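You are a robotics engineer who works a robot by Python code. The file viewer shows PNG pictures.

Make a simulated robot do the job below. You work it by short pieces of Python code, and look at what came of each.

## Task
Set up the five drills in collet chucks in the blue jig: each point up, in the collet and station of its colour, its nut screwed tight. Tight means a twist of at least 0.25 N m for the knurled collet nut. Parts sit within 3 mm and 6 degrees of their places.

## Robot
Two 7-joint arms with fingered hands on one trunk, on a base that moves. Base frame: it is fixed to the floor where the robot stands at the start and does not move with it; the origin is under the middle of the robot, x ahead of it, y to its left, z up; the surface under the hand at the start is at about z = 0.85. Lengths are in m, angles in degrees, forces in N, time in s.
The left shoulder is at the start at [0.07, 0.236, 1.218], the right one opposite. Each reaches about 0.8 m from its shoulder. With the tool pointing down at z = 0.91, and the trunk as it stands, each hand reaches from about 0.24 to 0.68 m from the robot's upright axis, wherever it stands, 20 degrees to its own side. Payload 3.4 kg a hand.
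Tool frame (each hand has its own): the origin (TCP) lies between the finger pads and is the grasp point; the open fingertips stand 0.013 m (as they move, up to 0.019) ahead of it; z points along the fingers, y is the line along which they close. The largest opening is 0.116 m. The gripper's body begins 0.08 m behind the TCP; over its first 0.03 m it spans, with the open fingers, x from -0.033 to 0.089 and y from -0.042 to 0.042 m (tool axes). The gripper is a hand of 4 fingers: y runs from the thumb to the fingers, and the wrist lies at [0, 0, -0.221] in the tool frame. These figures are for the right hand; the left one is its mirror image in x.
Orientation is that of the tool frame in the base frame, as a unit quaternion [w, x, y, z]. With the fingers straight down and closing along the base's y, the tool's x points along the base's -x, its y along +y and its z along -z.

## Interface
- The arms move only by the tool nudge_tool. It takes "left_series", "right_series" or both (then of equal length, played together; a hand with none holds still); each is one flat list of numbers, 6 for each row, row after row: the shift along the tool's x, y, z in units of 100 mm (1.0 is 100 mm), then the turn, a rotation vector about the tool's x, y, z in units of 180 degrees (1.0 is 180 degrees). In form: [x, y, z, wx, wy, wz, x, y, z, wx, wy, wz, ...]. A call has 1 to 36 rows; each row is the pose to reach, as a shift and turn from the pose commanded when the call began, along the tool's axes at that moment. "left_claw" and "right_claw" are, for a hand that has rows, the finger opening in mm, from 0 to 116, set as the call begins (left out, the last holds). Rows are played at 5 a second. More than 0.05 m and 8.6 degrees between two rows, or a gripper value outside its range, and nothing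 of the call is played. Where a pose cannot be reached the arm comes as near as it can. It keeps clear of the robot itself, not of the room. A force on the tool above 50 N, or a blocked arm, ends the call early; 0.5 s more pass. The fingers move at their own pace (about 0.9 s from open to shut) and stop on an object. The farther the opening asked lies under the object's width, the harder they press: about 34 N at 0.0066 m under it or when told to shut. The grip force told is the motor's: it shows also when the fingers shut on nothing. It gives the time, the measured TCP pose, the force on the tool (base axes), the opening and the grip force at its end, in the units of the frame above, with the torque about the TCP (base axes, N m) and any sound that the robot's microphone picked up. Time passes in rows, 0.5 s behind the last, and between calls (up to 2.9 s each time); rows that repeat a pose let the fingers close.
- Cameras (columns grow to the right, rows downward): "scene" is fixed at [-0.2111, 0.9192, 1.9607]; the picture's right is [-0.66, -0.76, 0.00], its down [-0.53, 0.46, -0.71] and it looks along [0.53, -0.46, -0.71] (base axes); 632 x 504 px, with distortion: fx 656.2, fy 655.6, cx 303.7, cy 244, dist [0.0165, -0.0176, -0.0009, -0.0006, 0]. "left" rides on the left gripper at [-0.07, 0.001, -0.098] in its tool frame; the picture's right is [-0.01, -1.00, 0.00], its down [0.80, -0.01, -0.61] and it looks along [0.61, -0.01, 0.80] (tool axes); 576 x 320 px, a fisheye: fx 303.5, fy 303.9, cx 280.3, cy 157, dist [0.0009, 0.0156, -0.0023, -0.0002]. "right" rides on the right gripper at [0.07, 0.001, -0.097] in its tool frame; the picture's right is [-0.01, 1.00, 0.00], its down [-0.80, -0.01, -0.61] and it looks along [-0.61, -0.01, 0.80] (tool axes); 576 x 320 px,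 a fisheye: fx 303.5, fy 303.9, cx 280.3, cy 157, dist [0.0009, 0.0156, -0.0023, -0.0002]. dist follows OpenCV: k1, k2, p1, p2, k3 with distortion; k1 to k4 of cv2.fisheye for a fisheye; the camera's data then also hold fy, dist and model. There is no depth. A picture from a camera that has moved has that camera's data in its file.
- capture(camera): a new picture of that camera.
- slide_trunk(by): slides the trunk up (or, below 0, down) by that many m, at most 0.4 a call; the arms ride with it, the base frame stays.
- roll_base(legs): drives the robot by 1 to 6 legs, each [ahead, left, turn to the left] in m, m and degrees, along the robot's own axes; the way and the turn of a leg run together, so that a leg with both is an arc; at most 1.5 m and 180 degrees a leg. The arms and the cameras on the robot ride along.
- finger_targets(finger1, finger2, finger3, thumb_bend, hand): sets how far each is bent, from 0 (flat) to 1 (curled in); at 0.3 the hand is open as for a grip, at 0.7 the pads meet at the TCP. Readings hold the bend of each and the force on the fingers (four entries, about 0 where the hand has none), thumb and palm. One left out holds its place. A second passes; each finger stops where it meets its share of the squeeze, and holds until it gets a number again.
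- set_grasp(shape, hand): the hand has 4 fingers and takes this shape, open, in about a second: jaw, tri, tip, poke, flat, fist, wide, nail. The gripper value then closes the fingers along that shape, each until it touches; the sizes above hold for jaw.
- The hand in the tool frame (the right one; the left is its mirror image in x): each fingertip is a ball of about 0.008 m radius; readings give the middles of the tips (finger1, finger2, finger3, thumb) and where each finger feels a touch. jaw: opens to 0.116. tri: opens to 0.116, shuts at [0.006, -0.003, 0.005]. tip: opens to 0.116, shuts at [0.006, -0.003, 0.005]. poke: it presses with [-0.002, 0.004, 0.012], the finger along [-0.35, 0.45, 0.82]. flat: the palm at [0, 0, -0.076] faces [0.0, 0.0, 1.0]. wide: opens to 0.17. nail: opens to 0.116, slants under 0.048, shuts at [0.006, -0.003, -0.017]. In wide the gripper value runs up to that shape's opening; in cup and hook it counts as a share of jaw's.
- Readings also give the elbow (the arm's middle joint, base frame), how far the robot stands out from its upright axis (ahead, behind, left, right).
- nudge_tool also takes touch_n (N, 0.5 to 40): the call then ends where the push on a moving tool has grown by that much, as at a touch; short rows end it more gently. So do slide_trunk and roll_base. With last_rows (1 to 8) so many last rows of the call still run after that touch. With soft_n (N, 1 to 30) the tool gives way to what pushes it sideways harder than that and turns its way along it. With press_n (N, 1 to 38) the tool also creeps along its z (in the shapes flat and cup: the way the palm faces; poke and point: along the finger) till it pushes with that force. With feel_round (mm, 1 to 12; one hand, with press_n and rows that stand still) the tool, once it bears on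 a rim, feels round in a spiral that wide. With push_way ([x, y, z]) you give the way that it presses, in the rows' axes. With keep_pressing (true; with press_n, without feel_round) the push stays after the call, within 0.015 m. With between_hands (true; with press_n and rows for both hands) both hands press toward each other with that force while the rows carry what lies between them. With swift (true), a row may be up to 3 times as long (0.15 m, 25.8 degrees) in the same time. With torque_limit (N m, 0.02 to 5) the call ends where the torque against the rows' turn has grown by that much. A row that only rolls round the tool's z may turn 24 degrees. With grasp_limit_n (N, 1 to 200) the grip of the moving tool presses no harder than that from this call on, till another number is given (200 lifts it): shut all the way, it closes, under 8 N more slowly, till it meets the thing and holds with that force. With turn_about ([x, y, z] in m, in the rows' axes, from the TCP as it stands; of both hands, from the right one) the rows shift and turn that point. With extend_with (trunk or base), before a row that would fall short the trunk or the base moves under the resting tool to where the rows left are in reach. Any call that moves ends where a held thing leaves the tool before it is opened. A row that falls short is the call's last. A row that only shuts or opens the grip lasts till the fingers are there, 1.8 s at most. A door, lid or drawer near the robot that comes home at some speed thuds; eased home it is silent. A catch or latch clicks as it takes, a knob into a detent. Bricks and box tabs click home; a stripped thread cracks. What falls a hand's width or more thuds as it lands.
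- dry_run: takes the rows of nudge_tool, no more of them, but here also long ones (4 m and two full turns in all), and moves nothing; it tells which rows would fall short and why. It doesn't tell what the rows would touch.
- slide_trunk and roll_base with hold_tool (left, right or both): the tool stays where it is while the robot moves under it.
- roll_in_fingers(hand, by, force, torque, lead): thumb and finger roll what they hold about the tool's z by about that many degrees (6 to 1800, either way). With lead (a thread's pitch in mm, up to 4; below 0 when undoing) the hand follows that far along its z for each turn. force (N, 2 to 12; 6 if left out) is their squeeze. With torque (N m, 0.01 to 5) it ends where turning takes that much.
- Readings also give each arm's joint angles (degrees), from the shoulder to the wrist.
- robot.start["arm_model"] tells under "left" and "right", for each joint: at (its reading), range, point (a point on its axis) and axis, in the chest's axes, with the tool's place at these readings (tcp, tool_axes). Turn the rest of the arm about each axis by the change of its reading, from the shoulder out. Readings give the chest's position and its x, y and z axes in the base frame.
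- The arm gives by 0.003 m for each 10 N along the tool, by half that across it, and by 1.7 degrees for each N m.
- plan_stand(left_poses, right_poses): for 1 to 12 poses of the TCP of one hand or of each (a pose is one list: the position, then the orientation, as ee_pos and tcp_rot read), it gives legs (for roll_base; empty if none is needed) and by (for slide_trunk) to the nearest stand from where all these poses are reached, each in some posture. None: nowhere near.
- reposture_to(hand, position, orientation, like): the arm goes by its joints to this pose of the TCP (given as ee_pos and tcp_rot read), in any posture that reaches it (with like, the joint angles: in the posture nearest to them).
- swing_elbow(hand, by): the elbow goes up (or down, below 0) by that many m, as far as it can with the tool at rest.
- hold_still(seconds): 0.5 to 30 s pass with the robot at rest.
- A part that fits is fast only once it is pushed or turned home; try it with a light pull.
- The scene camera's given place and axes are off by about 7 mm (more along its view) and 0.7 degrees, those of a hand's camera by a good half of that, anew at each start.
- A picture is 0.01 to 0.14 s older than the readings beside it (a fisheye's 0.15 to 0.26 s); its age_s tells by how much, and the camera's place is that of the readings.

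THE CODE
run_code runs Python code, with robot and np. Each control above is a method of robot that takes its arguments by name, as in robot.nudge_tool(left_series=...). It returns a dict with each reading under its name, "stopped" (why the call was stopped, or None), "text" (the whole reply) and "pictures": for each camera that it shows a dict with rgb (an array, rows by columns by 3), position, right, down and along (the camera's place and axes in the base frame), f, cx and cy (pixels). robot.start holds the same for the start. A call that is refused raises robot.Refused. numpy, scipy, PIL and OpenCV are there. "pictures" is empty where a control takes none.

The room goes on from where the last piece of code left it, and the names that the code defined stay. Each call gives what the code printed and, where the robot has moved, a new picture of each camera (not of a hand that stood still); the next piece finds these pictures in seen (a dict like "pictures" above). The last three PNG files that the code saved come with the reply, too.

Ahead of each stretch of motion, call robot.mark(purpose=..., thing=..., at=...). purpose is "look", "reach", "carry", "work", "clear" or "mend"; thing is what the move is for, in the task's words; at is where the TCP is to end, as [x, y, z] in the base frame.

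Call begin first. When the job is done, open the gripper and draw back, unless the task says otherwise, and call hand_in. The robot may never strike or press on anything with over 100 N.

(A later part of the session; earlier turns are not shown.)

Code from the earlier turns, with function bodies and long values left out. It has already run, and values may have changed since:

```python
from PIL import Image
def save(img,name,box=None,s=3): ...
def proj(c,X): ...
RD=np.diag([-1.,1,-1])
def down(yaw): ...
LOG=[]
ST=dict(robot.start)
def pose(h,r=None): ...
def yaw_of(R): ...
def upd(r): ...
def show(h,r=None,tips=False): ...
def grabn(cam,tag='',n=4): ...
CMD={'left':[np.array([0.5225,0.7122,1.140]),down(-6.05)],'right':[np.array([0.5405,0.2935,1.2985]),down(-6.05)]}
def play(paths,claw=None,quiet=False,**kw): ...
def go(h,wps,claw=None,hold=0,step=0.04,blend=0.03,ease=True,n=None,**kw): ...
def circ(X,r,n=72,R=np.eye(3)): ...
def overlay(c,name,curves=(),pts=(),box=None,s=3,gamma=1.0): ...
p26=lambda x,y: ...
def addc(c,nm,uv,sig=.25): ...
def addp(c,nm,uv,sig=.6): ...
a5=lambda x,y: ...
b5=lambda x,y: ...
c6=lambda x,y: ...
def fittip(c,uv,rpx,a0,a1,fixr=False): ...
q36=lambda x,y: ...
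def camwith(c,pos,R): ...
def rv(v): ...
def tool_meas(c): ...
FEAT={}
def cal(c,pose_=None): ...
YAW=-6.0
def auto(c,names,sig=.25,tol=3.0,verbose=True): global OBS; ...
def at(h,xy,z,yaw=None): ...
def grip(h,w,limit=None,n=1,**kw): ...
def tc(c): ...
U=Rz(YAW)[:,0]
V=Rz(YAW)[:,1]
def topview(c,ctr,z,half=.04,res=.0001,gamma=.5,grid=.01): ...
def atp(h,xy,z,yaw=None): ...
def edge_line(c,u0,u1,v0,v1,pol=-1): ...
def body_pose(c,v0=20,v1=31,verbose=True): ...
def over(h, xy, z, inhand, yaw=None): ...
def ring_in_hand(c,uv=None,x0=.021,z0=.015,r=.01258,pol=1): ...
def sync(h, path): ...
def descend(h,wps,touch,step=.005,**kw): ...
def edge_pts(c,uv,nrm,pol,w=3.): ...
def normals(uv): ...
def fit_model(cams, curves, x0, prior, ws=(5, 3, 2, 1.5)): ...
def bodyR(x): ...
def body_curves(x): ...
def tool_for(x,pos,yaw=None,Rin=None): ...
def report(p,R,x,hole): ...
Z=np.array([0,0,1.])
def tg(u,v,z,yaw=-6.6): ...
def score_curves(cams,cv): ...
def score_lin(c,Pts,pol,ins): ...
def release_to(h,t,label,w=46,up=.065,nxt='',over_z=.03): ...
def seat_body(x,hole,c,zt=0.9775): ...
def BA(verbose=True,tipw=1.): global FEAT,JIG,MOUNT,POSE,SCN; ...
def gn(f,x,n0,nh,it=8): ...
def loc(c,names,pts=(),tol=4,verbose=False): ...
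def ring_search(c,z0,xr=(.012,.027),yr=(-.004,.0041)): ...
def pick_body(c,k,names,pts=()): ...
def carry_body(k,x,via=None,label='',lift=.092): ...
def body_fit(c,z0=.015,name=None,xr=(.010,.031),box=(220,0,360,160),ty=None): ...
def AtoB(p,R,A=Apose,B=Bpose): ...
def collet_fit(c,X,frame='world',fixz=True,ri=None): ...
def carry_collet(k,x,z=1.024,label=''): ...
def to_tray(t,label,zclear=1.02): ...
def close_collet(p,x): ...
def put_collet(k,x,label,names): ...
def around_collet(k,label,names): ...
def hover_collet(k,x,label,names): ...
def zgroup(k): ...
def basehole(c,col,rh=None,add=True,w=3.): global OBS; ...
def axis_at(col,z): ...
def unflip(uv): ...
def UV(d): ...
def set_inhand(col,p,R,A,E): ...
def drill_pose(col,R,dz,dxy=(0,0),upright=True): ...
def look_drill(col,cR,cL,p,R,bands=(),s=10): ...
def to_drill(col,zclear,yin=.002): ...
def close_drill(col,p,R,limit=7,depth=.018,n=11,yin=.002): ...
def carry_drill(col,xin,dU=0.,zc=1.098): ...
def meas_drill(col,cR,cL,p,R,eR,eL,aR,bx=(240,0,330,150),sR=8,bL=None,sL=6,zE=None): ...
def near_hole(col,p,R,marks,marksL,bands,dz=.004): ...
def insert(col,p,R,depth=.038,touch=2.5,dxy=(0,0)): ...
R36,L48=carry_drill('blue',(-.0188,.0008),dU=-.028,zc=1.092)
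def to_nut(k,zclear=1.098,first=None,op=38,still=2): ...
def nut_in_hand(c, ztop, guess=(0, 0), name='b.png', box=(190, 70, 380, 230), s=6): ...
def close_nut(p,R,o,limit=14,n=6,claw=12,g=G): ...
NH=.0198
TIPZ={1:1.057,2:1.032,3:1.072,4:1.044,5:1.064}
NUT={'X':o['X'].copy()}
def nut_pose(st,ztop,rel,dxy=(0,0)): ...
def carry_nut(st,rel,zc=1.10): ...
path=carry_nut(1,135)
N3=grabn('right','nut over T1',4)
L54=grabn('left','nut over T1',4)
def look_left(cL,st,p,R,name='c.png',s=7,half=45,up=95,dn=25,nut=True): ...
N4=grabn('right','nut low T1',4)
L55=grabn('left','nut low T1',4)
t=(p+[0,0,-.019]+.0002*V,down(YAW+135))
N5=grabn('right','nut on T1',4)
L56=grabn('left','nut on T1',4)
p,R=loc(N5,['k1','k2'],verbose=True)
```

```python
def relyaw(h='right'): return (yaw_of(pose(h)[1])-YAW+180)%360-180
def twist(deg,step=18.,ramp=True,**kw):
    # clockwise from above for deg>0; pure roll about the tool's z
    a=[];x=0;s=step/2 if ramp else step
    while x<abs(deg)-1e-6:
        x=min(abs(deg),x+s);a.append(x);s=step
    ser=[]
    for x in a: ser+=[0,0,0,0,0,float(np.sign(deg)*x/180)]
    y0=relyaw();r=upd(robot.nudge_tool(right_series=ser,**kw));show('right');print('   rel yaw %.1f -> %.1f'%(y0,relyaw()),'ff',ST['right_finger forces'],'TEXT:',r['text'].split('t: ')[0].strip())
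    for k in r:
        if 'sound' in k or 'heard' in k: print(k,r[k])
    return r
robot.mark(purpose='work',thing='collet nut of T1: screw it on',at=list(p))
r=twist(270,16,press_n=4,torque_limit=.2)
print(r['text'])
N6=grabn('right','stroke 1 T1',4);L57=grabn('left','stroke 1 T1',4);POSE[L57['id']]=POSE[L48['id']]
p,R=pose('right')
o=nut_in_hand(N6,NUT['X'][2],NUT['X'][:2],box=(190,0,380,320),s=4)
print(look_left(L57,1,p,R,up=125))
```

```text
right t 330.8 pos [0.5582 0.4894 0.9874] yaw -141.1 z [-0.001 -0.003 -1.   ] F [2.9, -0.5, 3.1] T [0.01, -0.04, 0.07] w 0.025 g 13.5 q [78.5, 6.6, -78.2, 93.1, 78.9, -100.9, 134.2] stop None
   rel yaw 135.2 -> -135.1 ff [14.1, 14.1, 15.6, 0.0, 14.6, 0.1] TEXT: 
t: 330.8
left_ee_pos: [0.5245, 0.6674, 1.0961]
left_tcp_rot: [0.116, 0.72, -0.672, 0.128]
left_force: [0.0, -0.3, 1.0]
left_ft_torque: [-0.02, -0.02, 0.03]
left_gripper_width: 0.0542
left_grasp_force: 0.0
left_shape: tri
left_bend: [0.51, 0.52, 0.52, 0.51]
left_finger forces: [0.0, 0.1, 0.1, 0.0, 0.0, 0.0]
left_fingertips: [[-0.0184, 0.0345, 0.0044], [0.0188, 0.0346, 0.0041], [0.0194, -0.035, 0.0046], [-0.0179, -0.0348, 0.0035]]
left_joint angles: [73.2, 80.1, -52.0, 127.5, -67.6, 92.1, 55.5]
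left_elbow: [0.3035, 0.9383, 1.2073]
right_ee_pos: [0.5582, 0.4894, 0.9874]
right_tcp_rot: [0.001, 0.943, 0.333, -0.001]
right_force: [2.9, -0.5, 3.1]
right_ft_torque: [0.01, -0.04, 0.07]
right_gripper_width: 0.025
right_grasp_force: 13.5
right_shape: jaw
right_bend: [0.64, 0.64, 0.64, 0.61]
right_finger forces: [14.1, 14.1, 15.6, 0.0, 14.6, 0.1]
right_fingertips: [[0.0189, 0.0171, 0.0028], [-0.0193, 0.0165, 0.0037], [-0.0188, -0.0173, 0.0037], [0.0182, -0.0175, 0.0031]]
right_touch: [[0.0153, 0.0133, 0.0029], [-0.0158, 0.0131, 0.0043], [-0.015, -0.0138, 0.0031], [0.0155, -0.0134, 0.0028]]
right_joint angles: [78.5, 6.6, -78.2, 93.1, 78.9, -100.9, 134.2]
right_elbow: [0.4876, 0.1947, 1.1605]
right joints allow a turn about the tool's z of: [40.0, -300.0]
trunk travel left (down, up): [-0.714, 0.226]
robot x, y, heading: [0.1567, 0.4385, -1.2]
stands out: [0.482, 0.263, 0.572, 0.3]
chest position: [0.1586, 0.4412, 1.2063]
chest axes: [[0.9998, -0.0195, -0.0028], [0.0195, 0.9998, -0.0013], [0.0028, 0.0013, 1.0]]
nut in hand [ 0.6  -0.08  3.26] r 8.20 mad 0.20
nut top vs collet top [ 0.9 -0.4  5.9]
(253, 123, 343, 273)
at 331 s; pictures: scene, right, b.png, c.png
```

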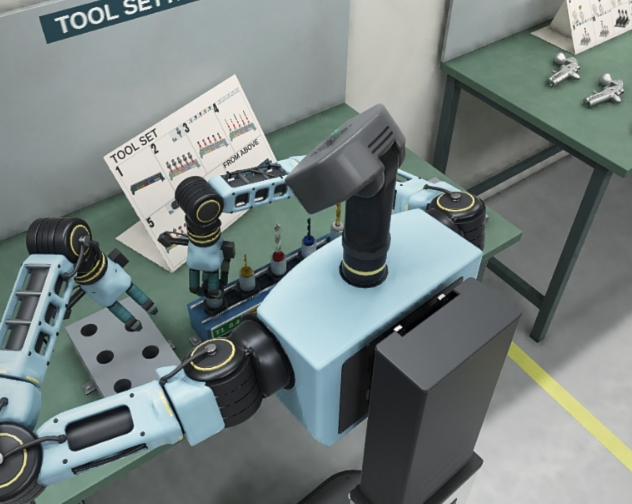

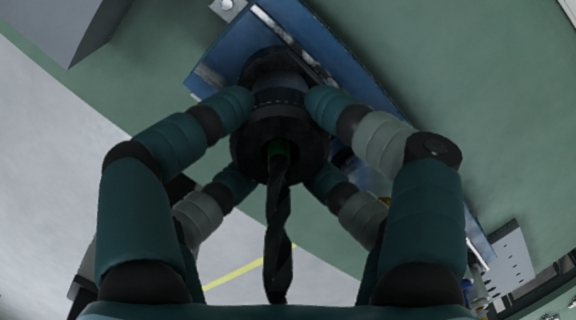

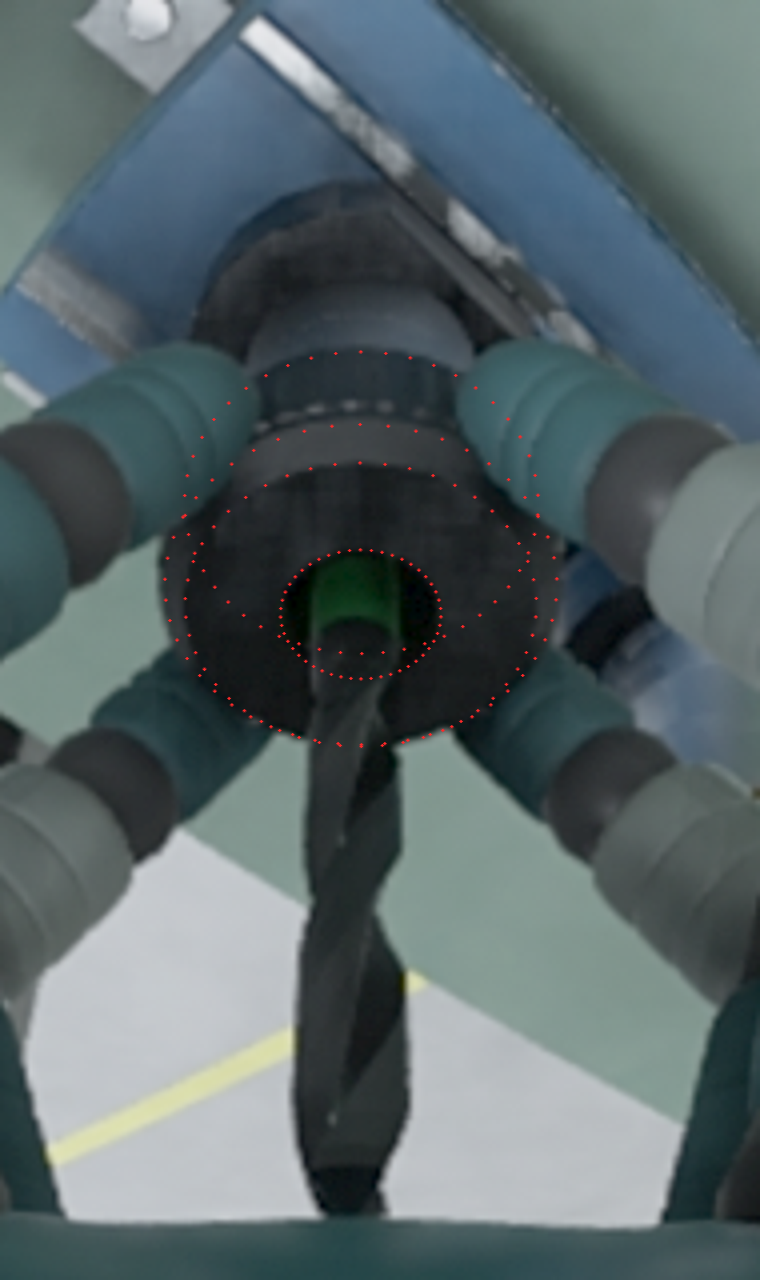

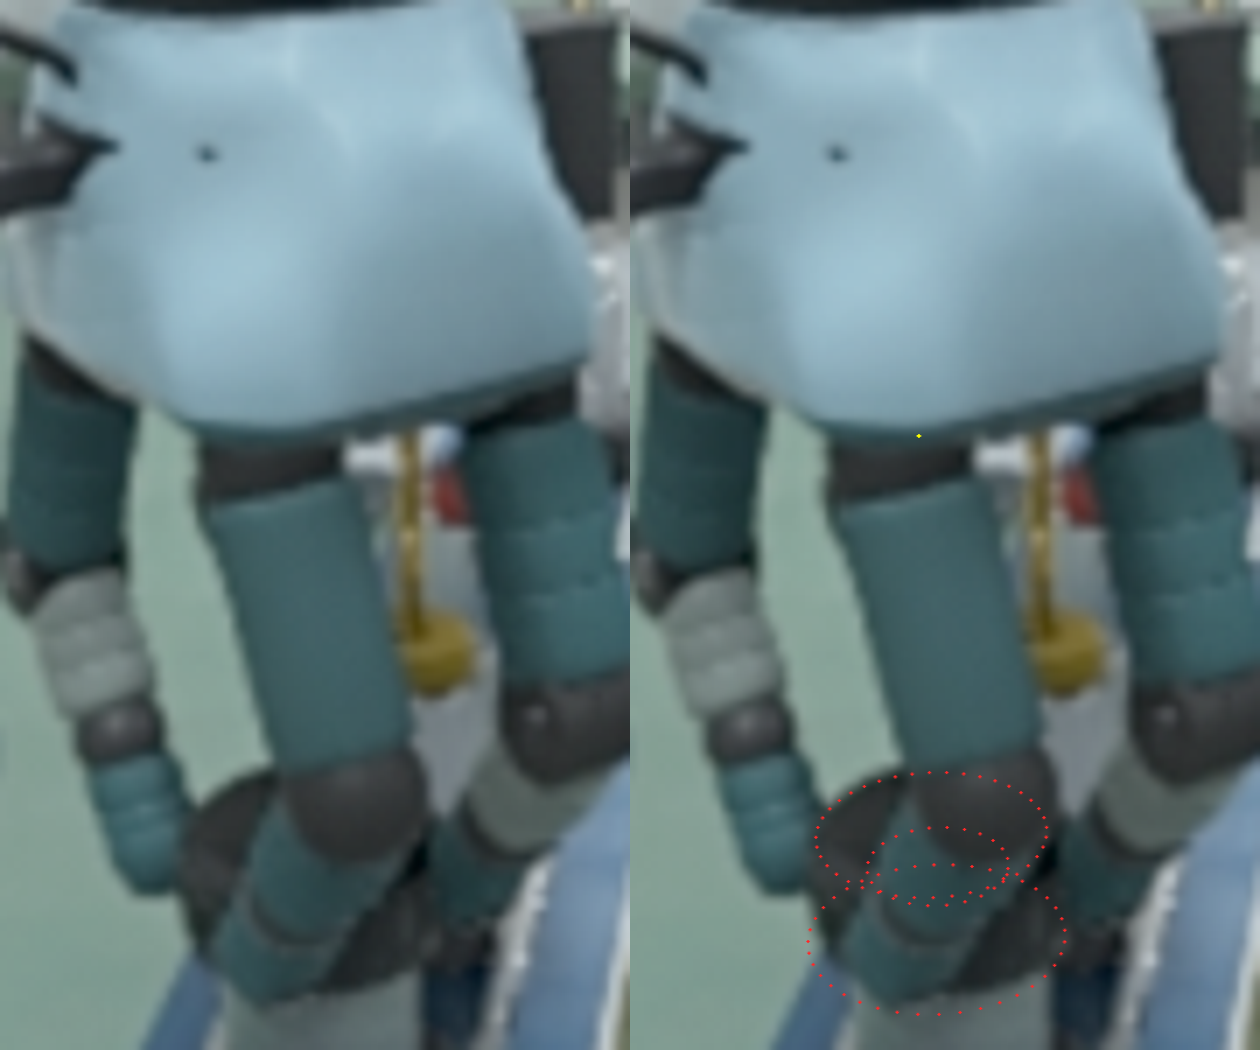

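```python
def rewind(deg,lift=0.,dxy=(0,0),op=34,step=23.9,still=1):
    R=pose('right')[1];d=R.T@(dxy[0]*U+dxy[1]*V+lift*Z)*10
    n=int(np.ceil(deg/step));a=[0]*still+list(np.linspace(0,deg,n+1)[1:]);ser=[]
    for x in a: ser+=[float(d[0]),float(d[1]),float(d[2]),0,0,float(-x/180)]
    r=upd(robot.nudge_tool(right_series=ser,right_claw=op));show('right');print('   rel yaw %.1f'%relyaw(),'ff',ST['right_finger forces'],r['text'].split('t: ')[0].strip());return r
def stroke(deg,step=16.,still=3,claw=12,limit=14,**kw):
    a=[0]*still;x=0;s=step/2
    while x<deg-1e-6: x=min(deg,x+s);a.append(x);s=step
    ser=[]
    for x in a: ser+=[0,0,0,0,0,float(x/180)]
    y0=relyaw();r=upd(robot.nudge_tool(right_series=ser,right_claw=claw,grasp_limit_n=limit,**kw));show('right')
    print('   rel yaw %.1f -> %.1f'%(y0,relyaw()),'ff',ST['right_finger forces'],'TEXT:',r['text'].split('t: ')[0].strip());return r
robot.mark(purpose='work',thing='collet nut of T1: screw it on',at=[float(x) for x in p])
r=rewind(270,lift=.003,still=2)
N7=grabn('right','rewound T1',4);L58=grabn('left','rewound T1',4);POSE[L58['id']]=POSE[L48['id']]
p,R=loc(N7,['k1','k2'],verbose=True)
save(N7['rgb'],'b.png',(190,0,380,320),4)
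print(look_left(L58,1,p,R,up=125,nut=False))
```

```text
right t 334.3 pos [0.5565 0.4896 0.9888] yaw 128.7 z [ 0.001 -0.003 -1.   ] F [0.7, -0.5, 0.9] T [0.0, -0.01, 0.03] w 0.0341 g 0.1 q [85.5, 7.6, -85.1, 93.2, 85.5, -94.7, -134.6] stop None
   rel yaw 134.7 ff [0.1, 0.0, 0.1, 0.0, 0.1, 0.0] 
   k1 d mm [-1.8 -0.9] r 16.21 mad 0.09 n 53
   k2 d mm [1.4 0.7] r 15.48 mad 0.09 n 50
loc ['k1', 'k2'] [0.5563 0.4874 0.9902] vs cmd [-0.2 -2.   0.5] [-0.15 -0.05 -0.21]
nut top vs collet top [-0.5 -2.3  8.7]
(253, 123, 343, 273)
at 334 s; pictures: scene, right, b.png, c.png
```

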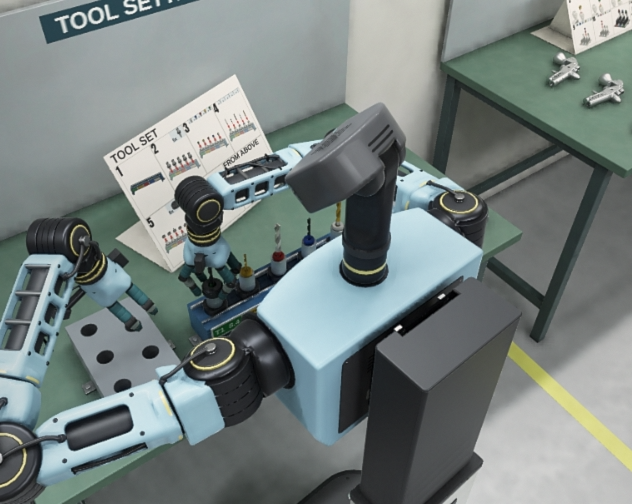

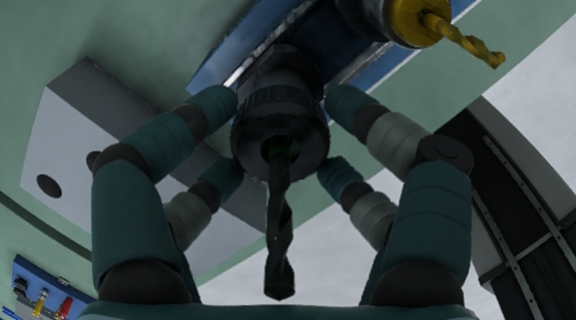

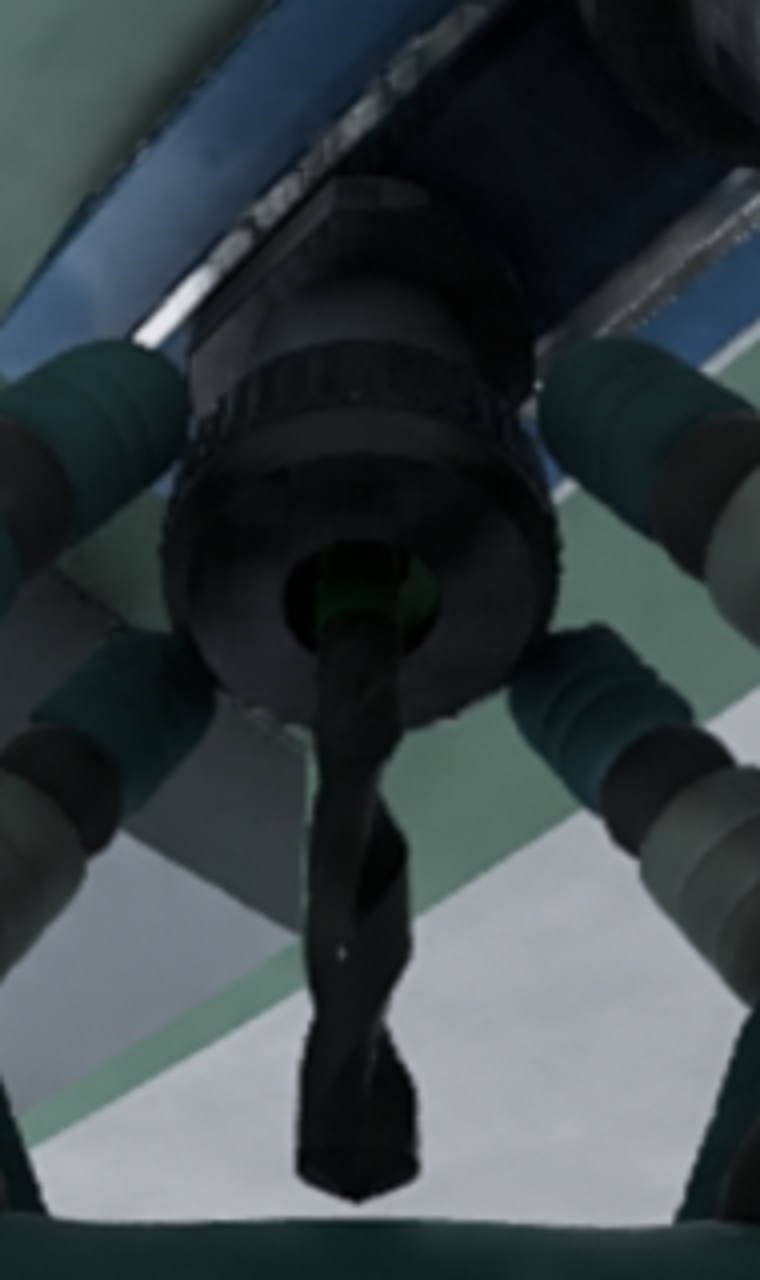

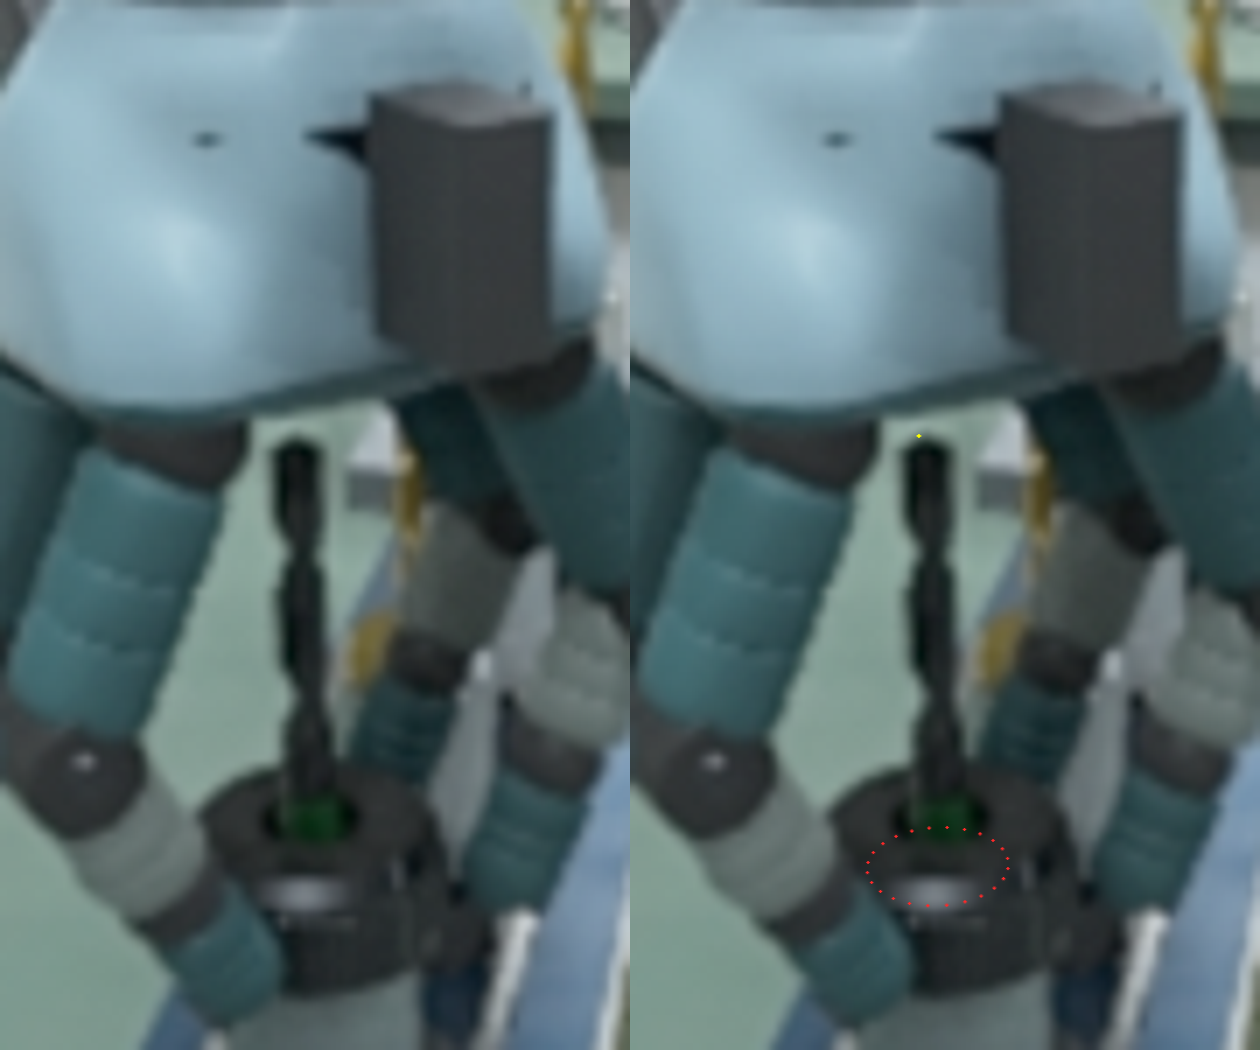

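```python
r=stroke(270,16,still=3,press_n=3,torque_limit=.3)
N8=grabn('right','stroke 2 T1',4);L59=grabn('left','stroke 2 T1',4);POSE[L59['id']]=POSE[L48['id']]
p,R=pose('right');save(N8['rgb'],'b.png',(190,0,380,320),4)
print(look_left(L59,1,p,R,up=125,nut=False))
```

```text
right t 340.2 pos [0.5573 0.49   0.9871] yaw -141.2 z [ 0.  0. -1.] F [0.6, 1.8, 4.1] T [0.07, -0.06, 0.0] w 0.0193 g 14.0 q [68.2, 3.7, -68.5, 93.1, 67.9, -109.6, 131.4] stop None
   rel yaw 134.7 -> -135.2 ff [16.6, 13.2, 14.6, 0.0, 15.3, 0.0] TEXT: 
nut top vs collet top [-0.1  0.1  5.6]
(253, 123, 343, 273)
at 340 s; pictures: scene, right, b.png, c.png
```

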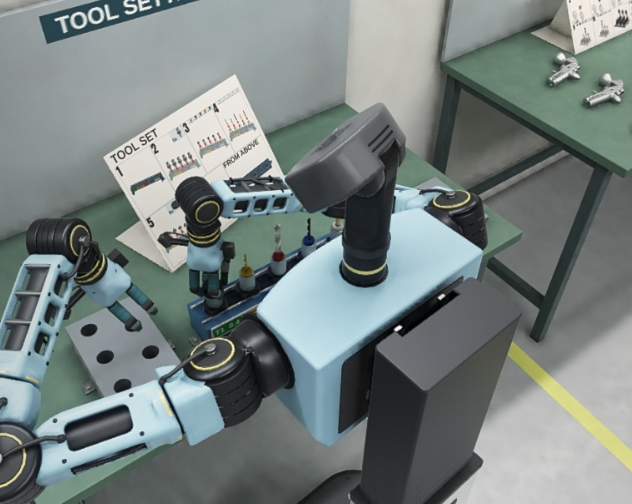

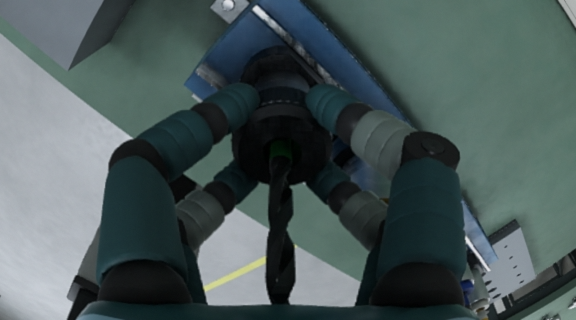

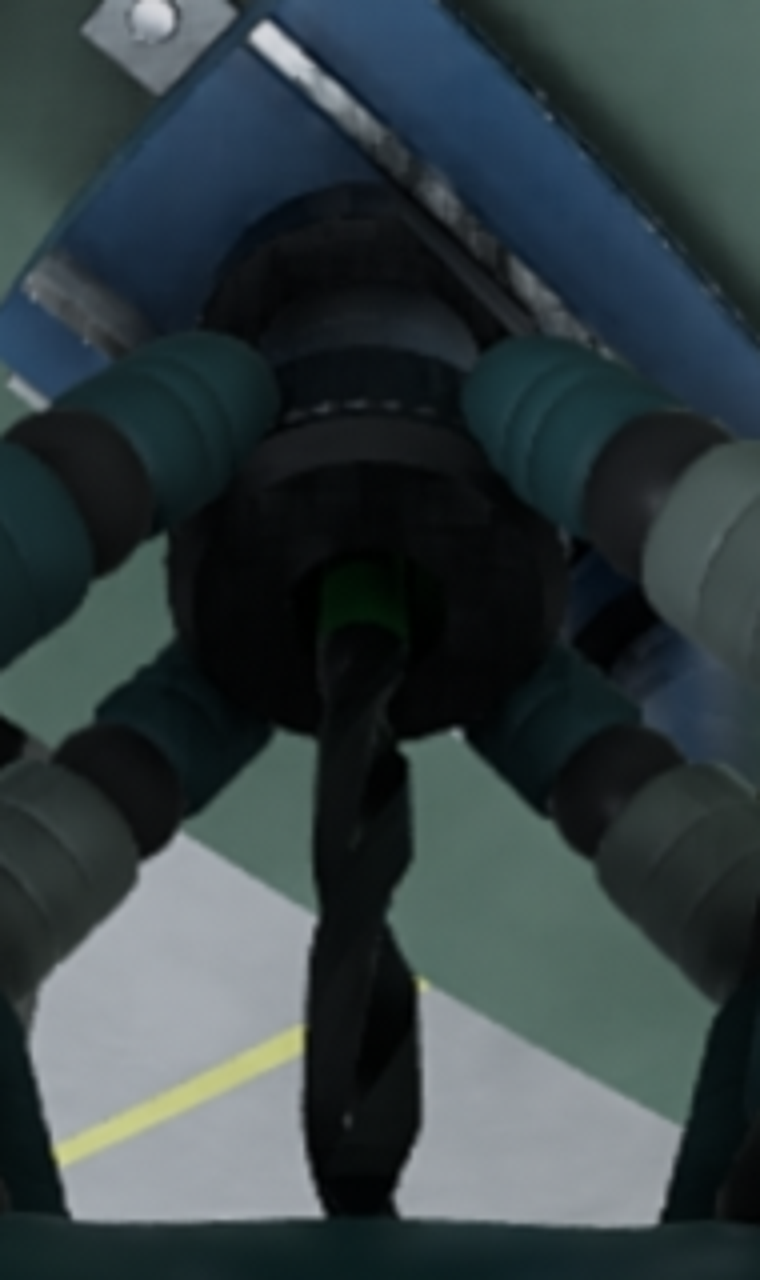

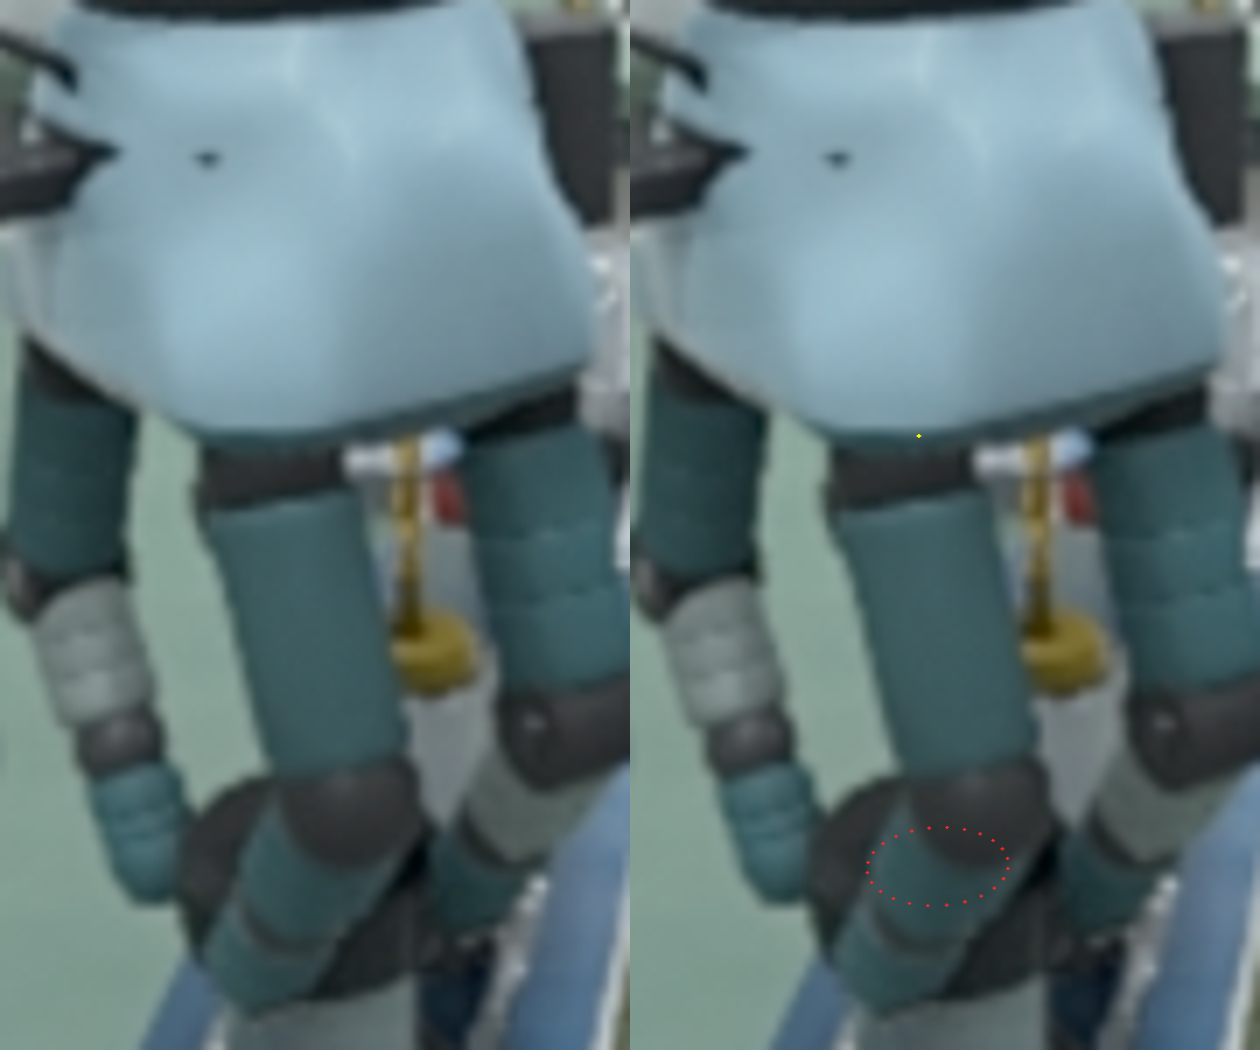

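```python
for l in LOG[-8:]: print(l['t'],l['right_elbow'],l['right_joint angles'],l.get('trunk travel left (down, up)'))
S=grabn('scene','elbow',3);save(S['rgb'],'a.png',(150,120,450,330),4)
save(L59['rgb'][::-1,::-1].copy(),'c.png',None,2)
```

```text
312.8 [0.184, -0.0692, 1.2136] [71.1, 102.6, -93.2, 131.0, 78.5, -71.0, -54.9] [-0.715, 0.225]
314.3 [0.1884, -0.0705, 1.2118] [70.9, 102.2, -93.3, 130.8, 78.2, -70.7, -54.7] [-0.715, 0.225]
322.4 [0.493, 0.1951, 1.2457] [96.7, 6.7, -81.2, 90.5, 96.6, -99.4, -135.4] [-0.715, 0.225]
324.5 [0.4944, 0.1923, 1.216] [90.9, 7.8, -87.9, 93.2, 90.9, -92.1, -134.9] [-0.715, 0.225]
326.5 [0.4947, 0.1887, 1.2067] [89.6, 7.8, -88.8, 93.1, 89.5, -91.1, -135.0] [-0.714, 0.226]
330.8 [0.4876, 0.1947, 1.1605] [78.5, 6.6, -78.2, 93.1, 78.9, -100.9, 134.2] [-0.714, 0.226]
334.3 [0.4938, 0.1902, 1.1893] [85.5, 7.6, -85.1, 93.2, 85.5, -94.7, -134.6] [-0.714, 0.226]
340.2 [0.4814, 0.2055, 1.119] [68.2, 3.7, -68.5, 93.1, 67.9, -109.6, 131.4] [-0.714, 0.226]
at 340 s; pictures: a.png, c.png
```

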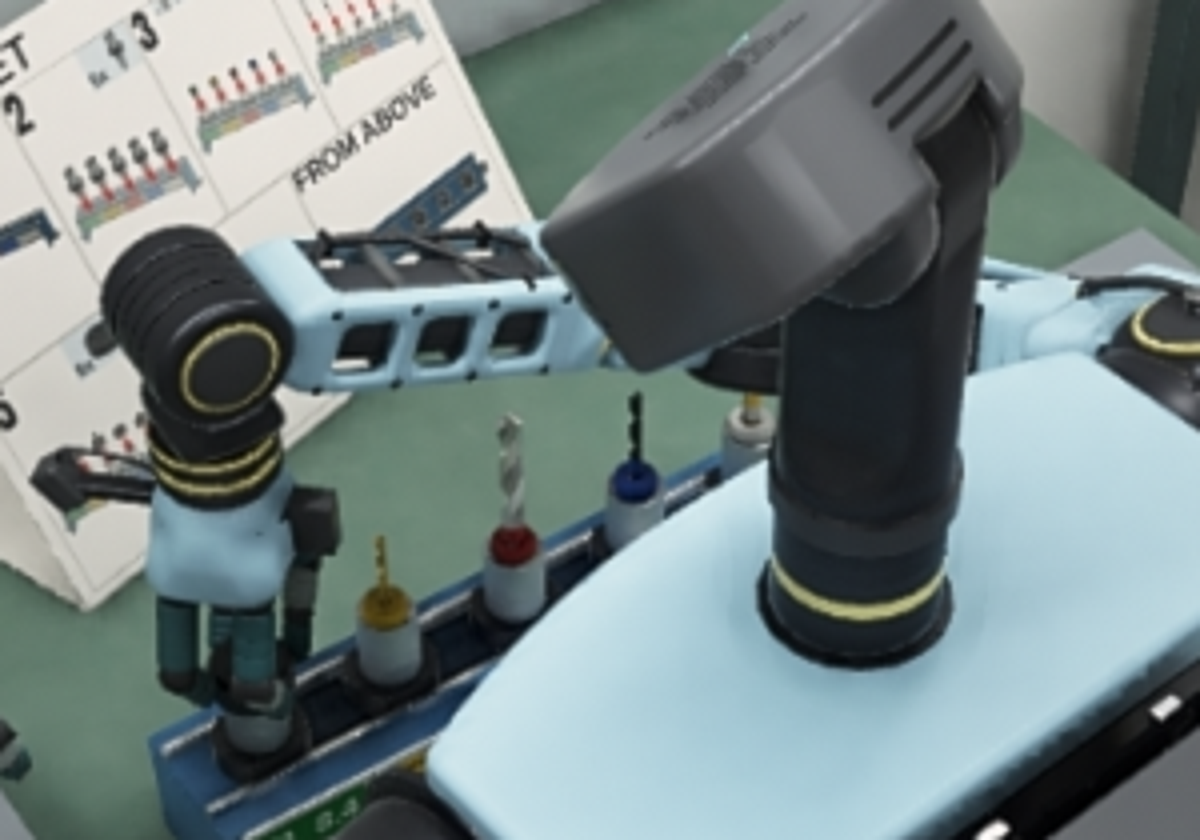

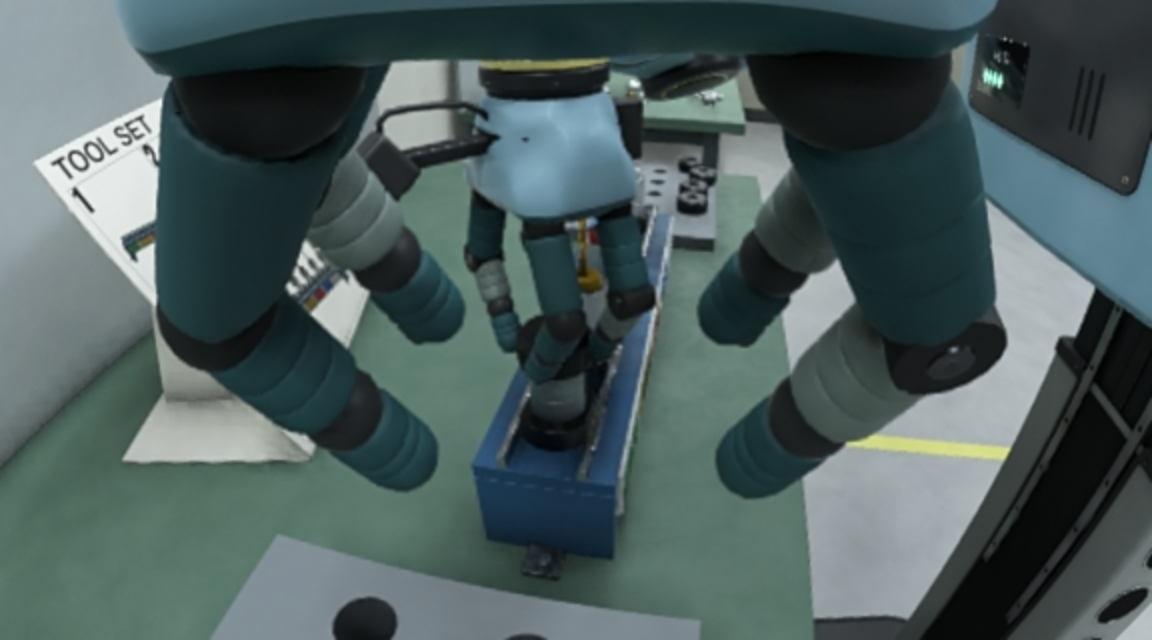

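```python
r=rewind(260,lift=.002,still=2);print(ST['right_elbow'])
robot.mark(purpose='work',thing='collet nut of T1: elbow up, clear of the drills',at=[float(x) for x in pose('right')[0]])
r=upd(robot.swing_elbow(hand='right',by=.14));show('right');print(ST['right_elbow'],r['text'].split('t: ')[0])
N9=grabn('right','rewound T1',4);L60=grabn('left','rewound T1',4);POSE[L60['id']]=POSE[L48['id']]
p,R=pose('right');save(N9['rgb'],'b.png',(190,0,380,320),4)
print(look_left(L60,1,p,R,up=125,nut=False))
```

```text
right t 343.5 pos [0.5569 0.4901 0.9875] yaw 118.8 z [-0.002 -0.003 -1.   ] F [0.0, -0.2, -0.4] T [-0.01, 0.02, 0.0] w 0.0336 g 0.1 q [86.2, 7.4, -85.3, 92.9, 86.3, -94.6, -124.8] stop None
   rel yaw 124.8 ff [0.0, 0.0, 0.0, 0.0, 0.1, 0.0] 
[0.4954, 0.1877, 1.1909]
right t 344.9 pos [0.5573 0.4897 0.9873] yaw 119.1 z [-0.004  0.    -1.   ] F [-0.1, -0.3, 0.3] T [0.04, 0.0, -0.01] w 0.0336 g 0.0 q [118.9, 0.8, -117.9, 93.0, 120.9, -64.5, -132.4] stop None
[0.4697, 0.2226, 1.3297] 
nut top vs collet top [0.4 0.  5.8]
(253, 123, 343, 273)
at 345 s; pictures: scene, right, b.png, c.png
```

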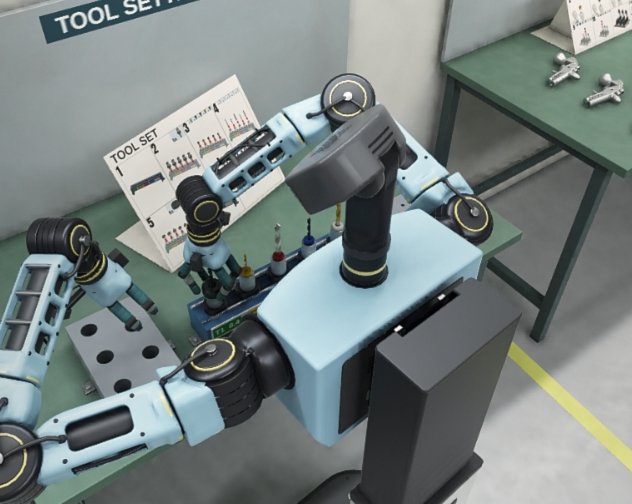

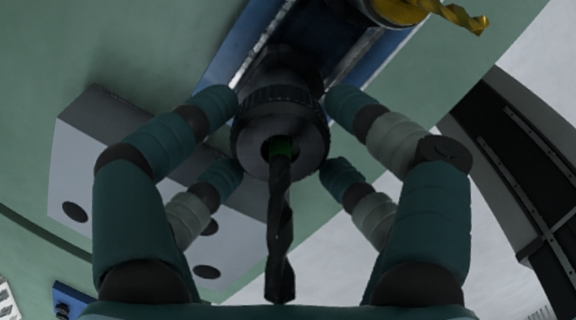

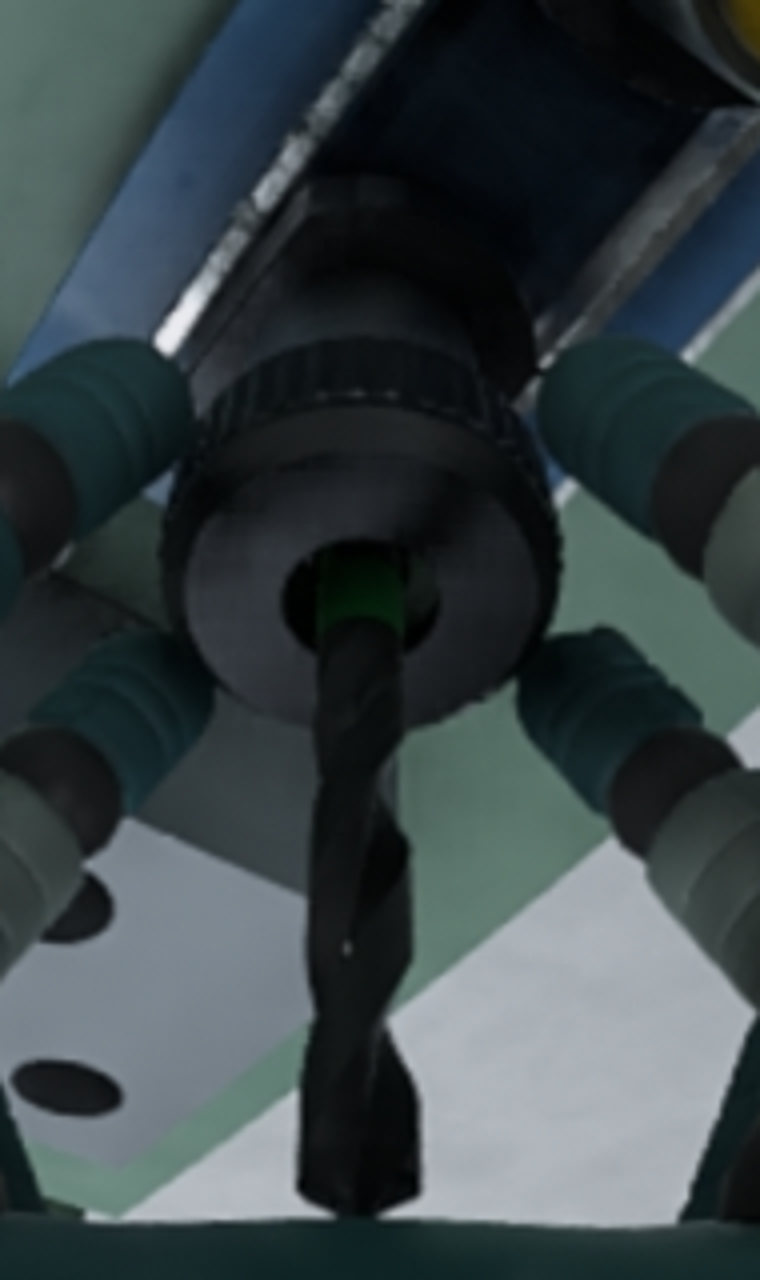

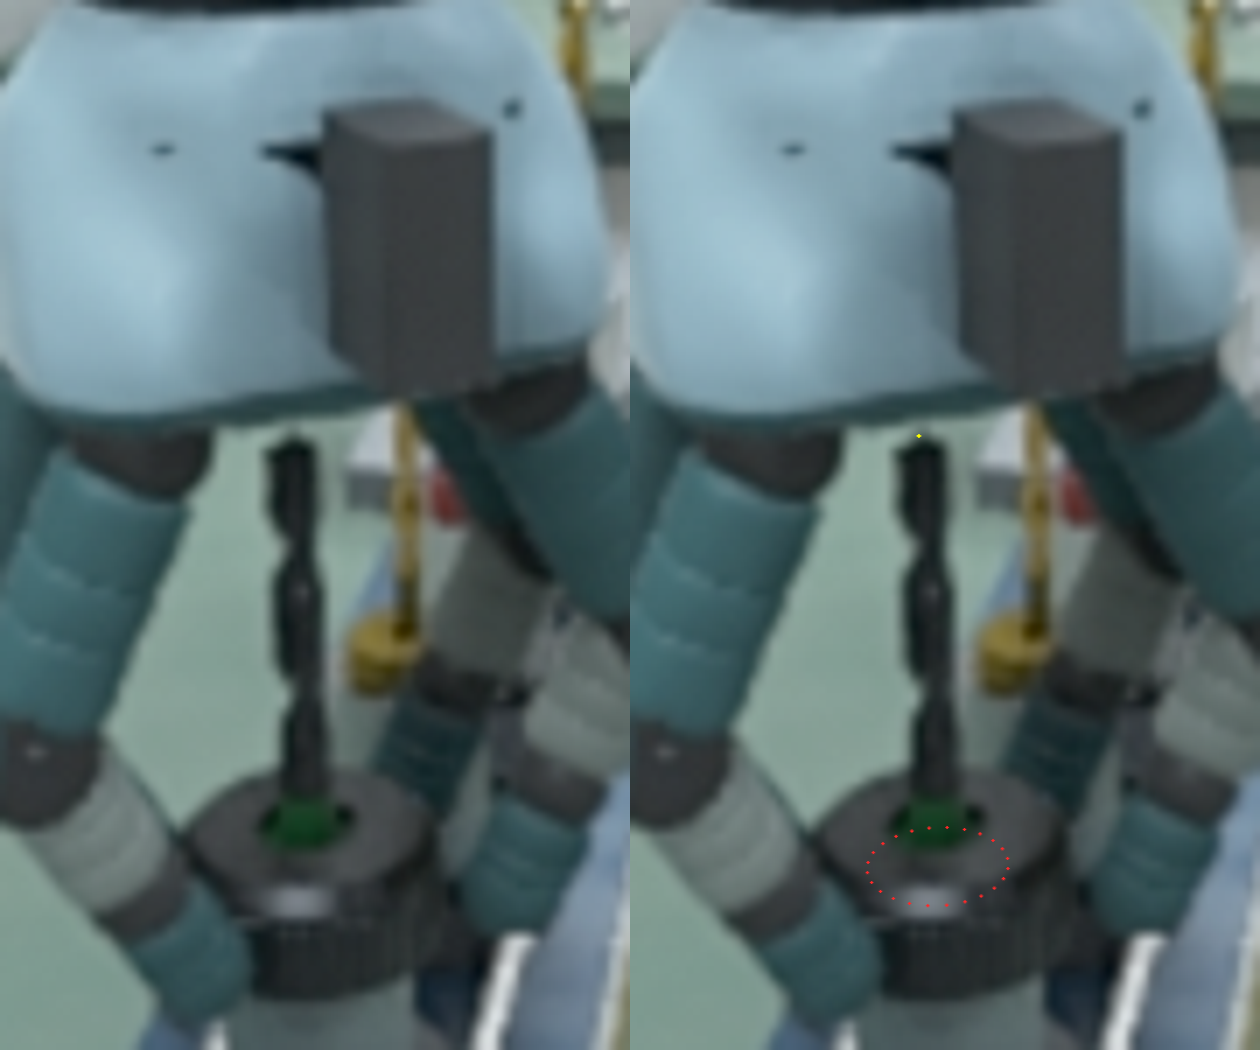

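```python
robot.mark(purpose='work',thing='collet nut of T1: screw it tight',at=[float(x) for x in pose('right')[0]])
r=stroke(240,16,still=3,press_n=3,torque_limit=.3);print(ST['right_elbow'])
N10=grabn('right','stroke 3 T1',4);L61=grabn('left','stroke 3 T1',4);POSE[L61['id']]=POSE[L48['id']]
p,R=pose('right');save(N10['rgb'],'b.png',(190,0,380,320),4)
print(look_left(L61,1,p,R,up=125,nut=False))
```

```text
right t 350.4 pos [0.5567 0.4896 0.9864] yaw -121.2 z [-0.003 -0.004 -1.   ] F [0.0, -0.7, 3.9] T [0.02, -0.01, 0.05] w 0.0216 g 13.8 q [139.0, -15.5, -138.1, 92.7, 157.6, -49.0, 86.7] stop None
   rel yaw 125.1 -> -115.2 ff [13.5, 14.2, 13.0, 0.0, 15.3, 0.0] TEXT: 
[0.4095, 0.2915, 1.3883]
nut top vs collet top [-0.6 -0.4  4.9]
(253, 123, 343, 273)
at 350 s; pictures: scene, right, b.png, c.png
```

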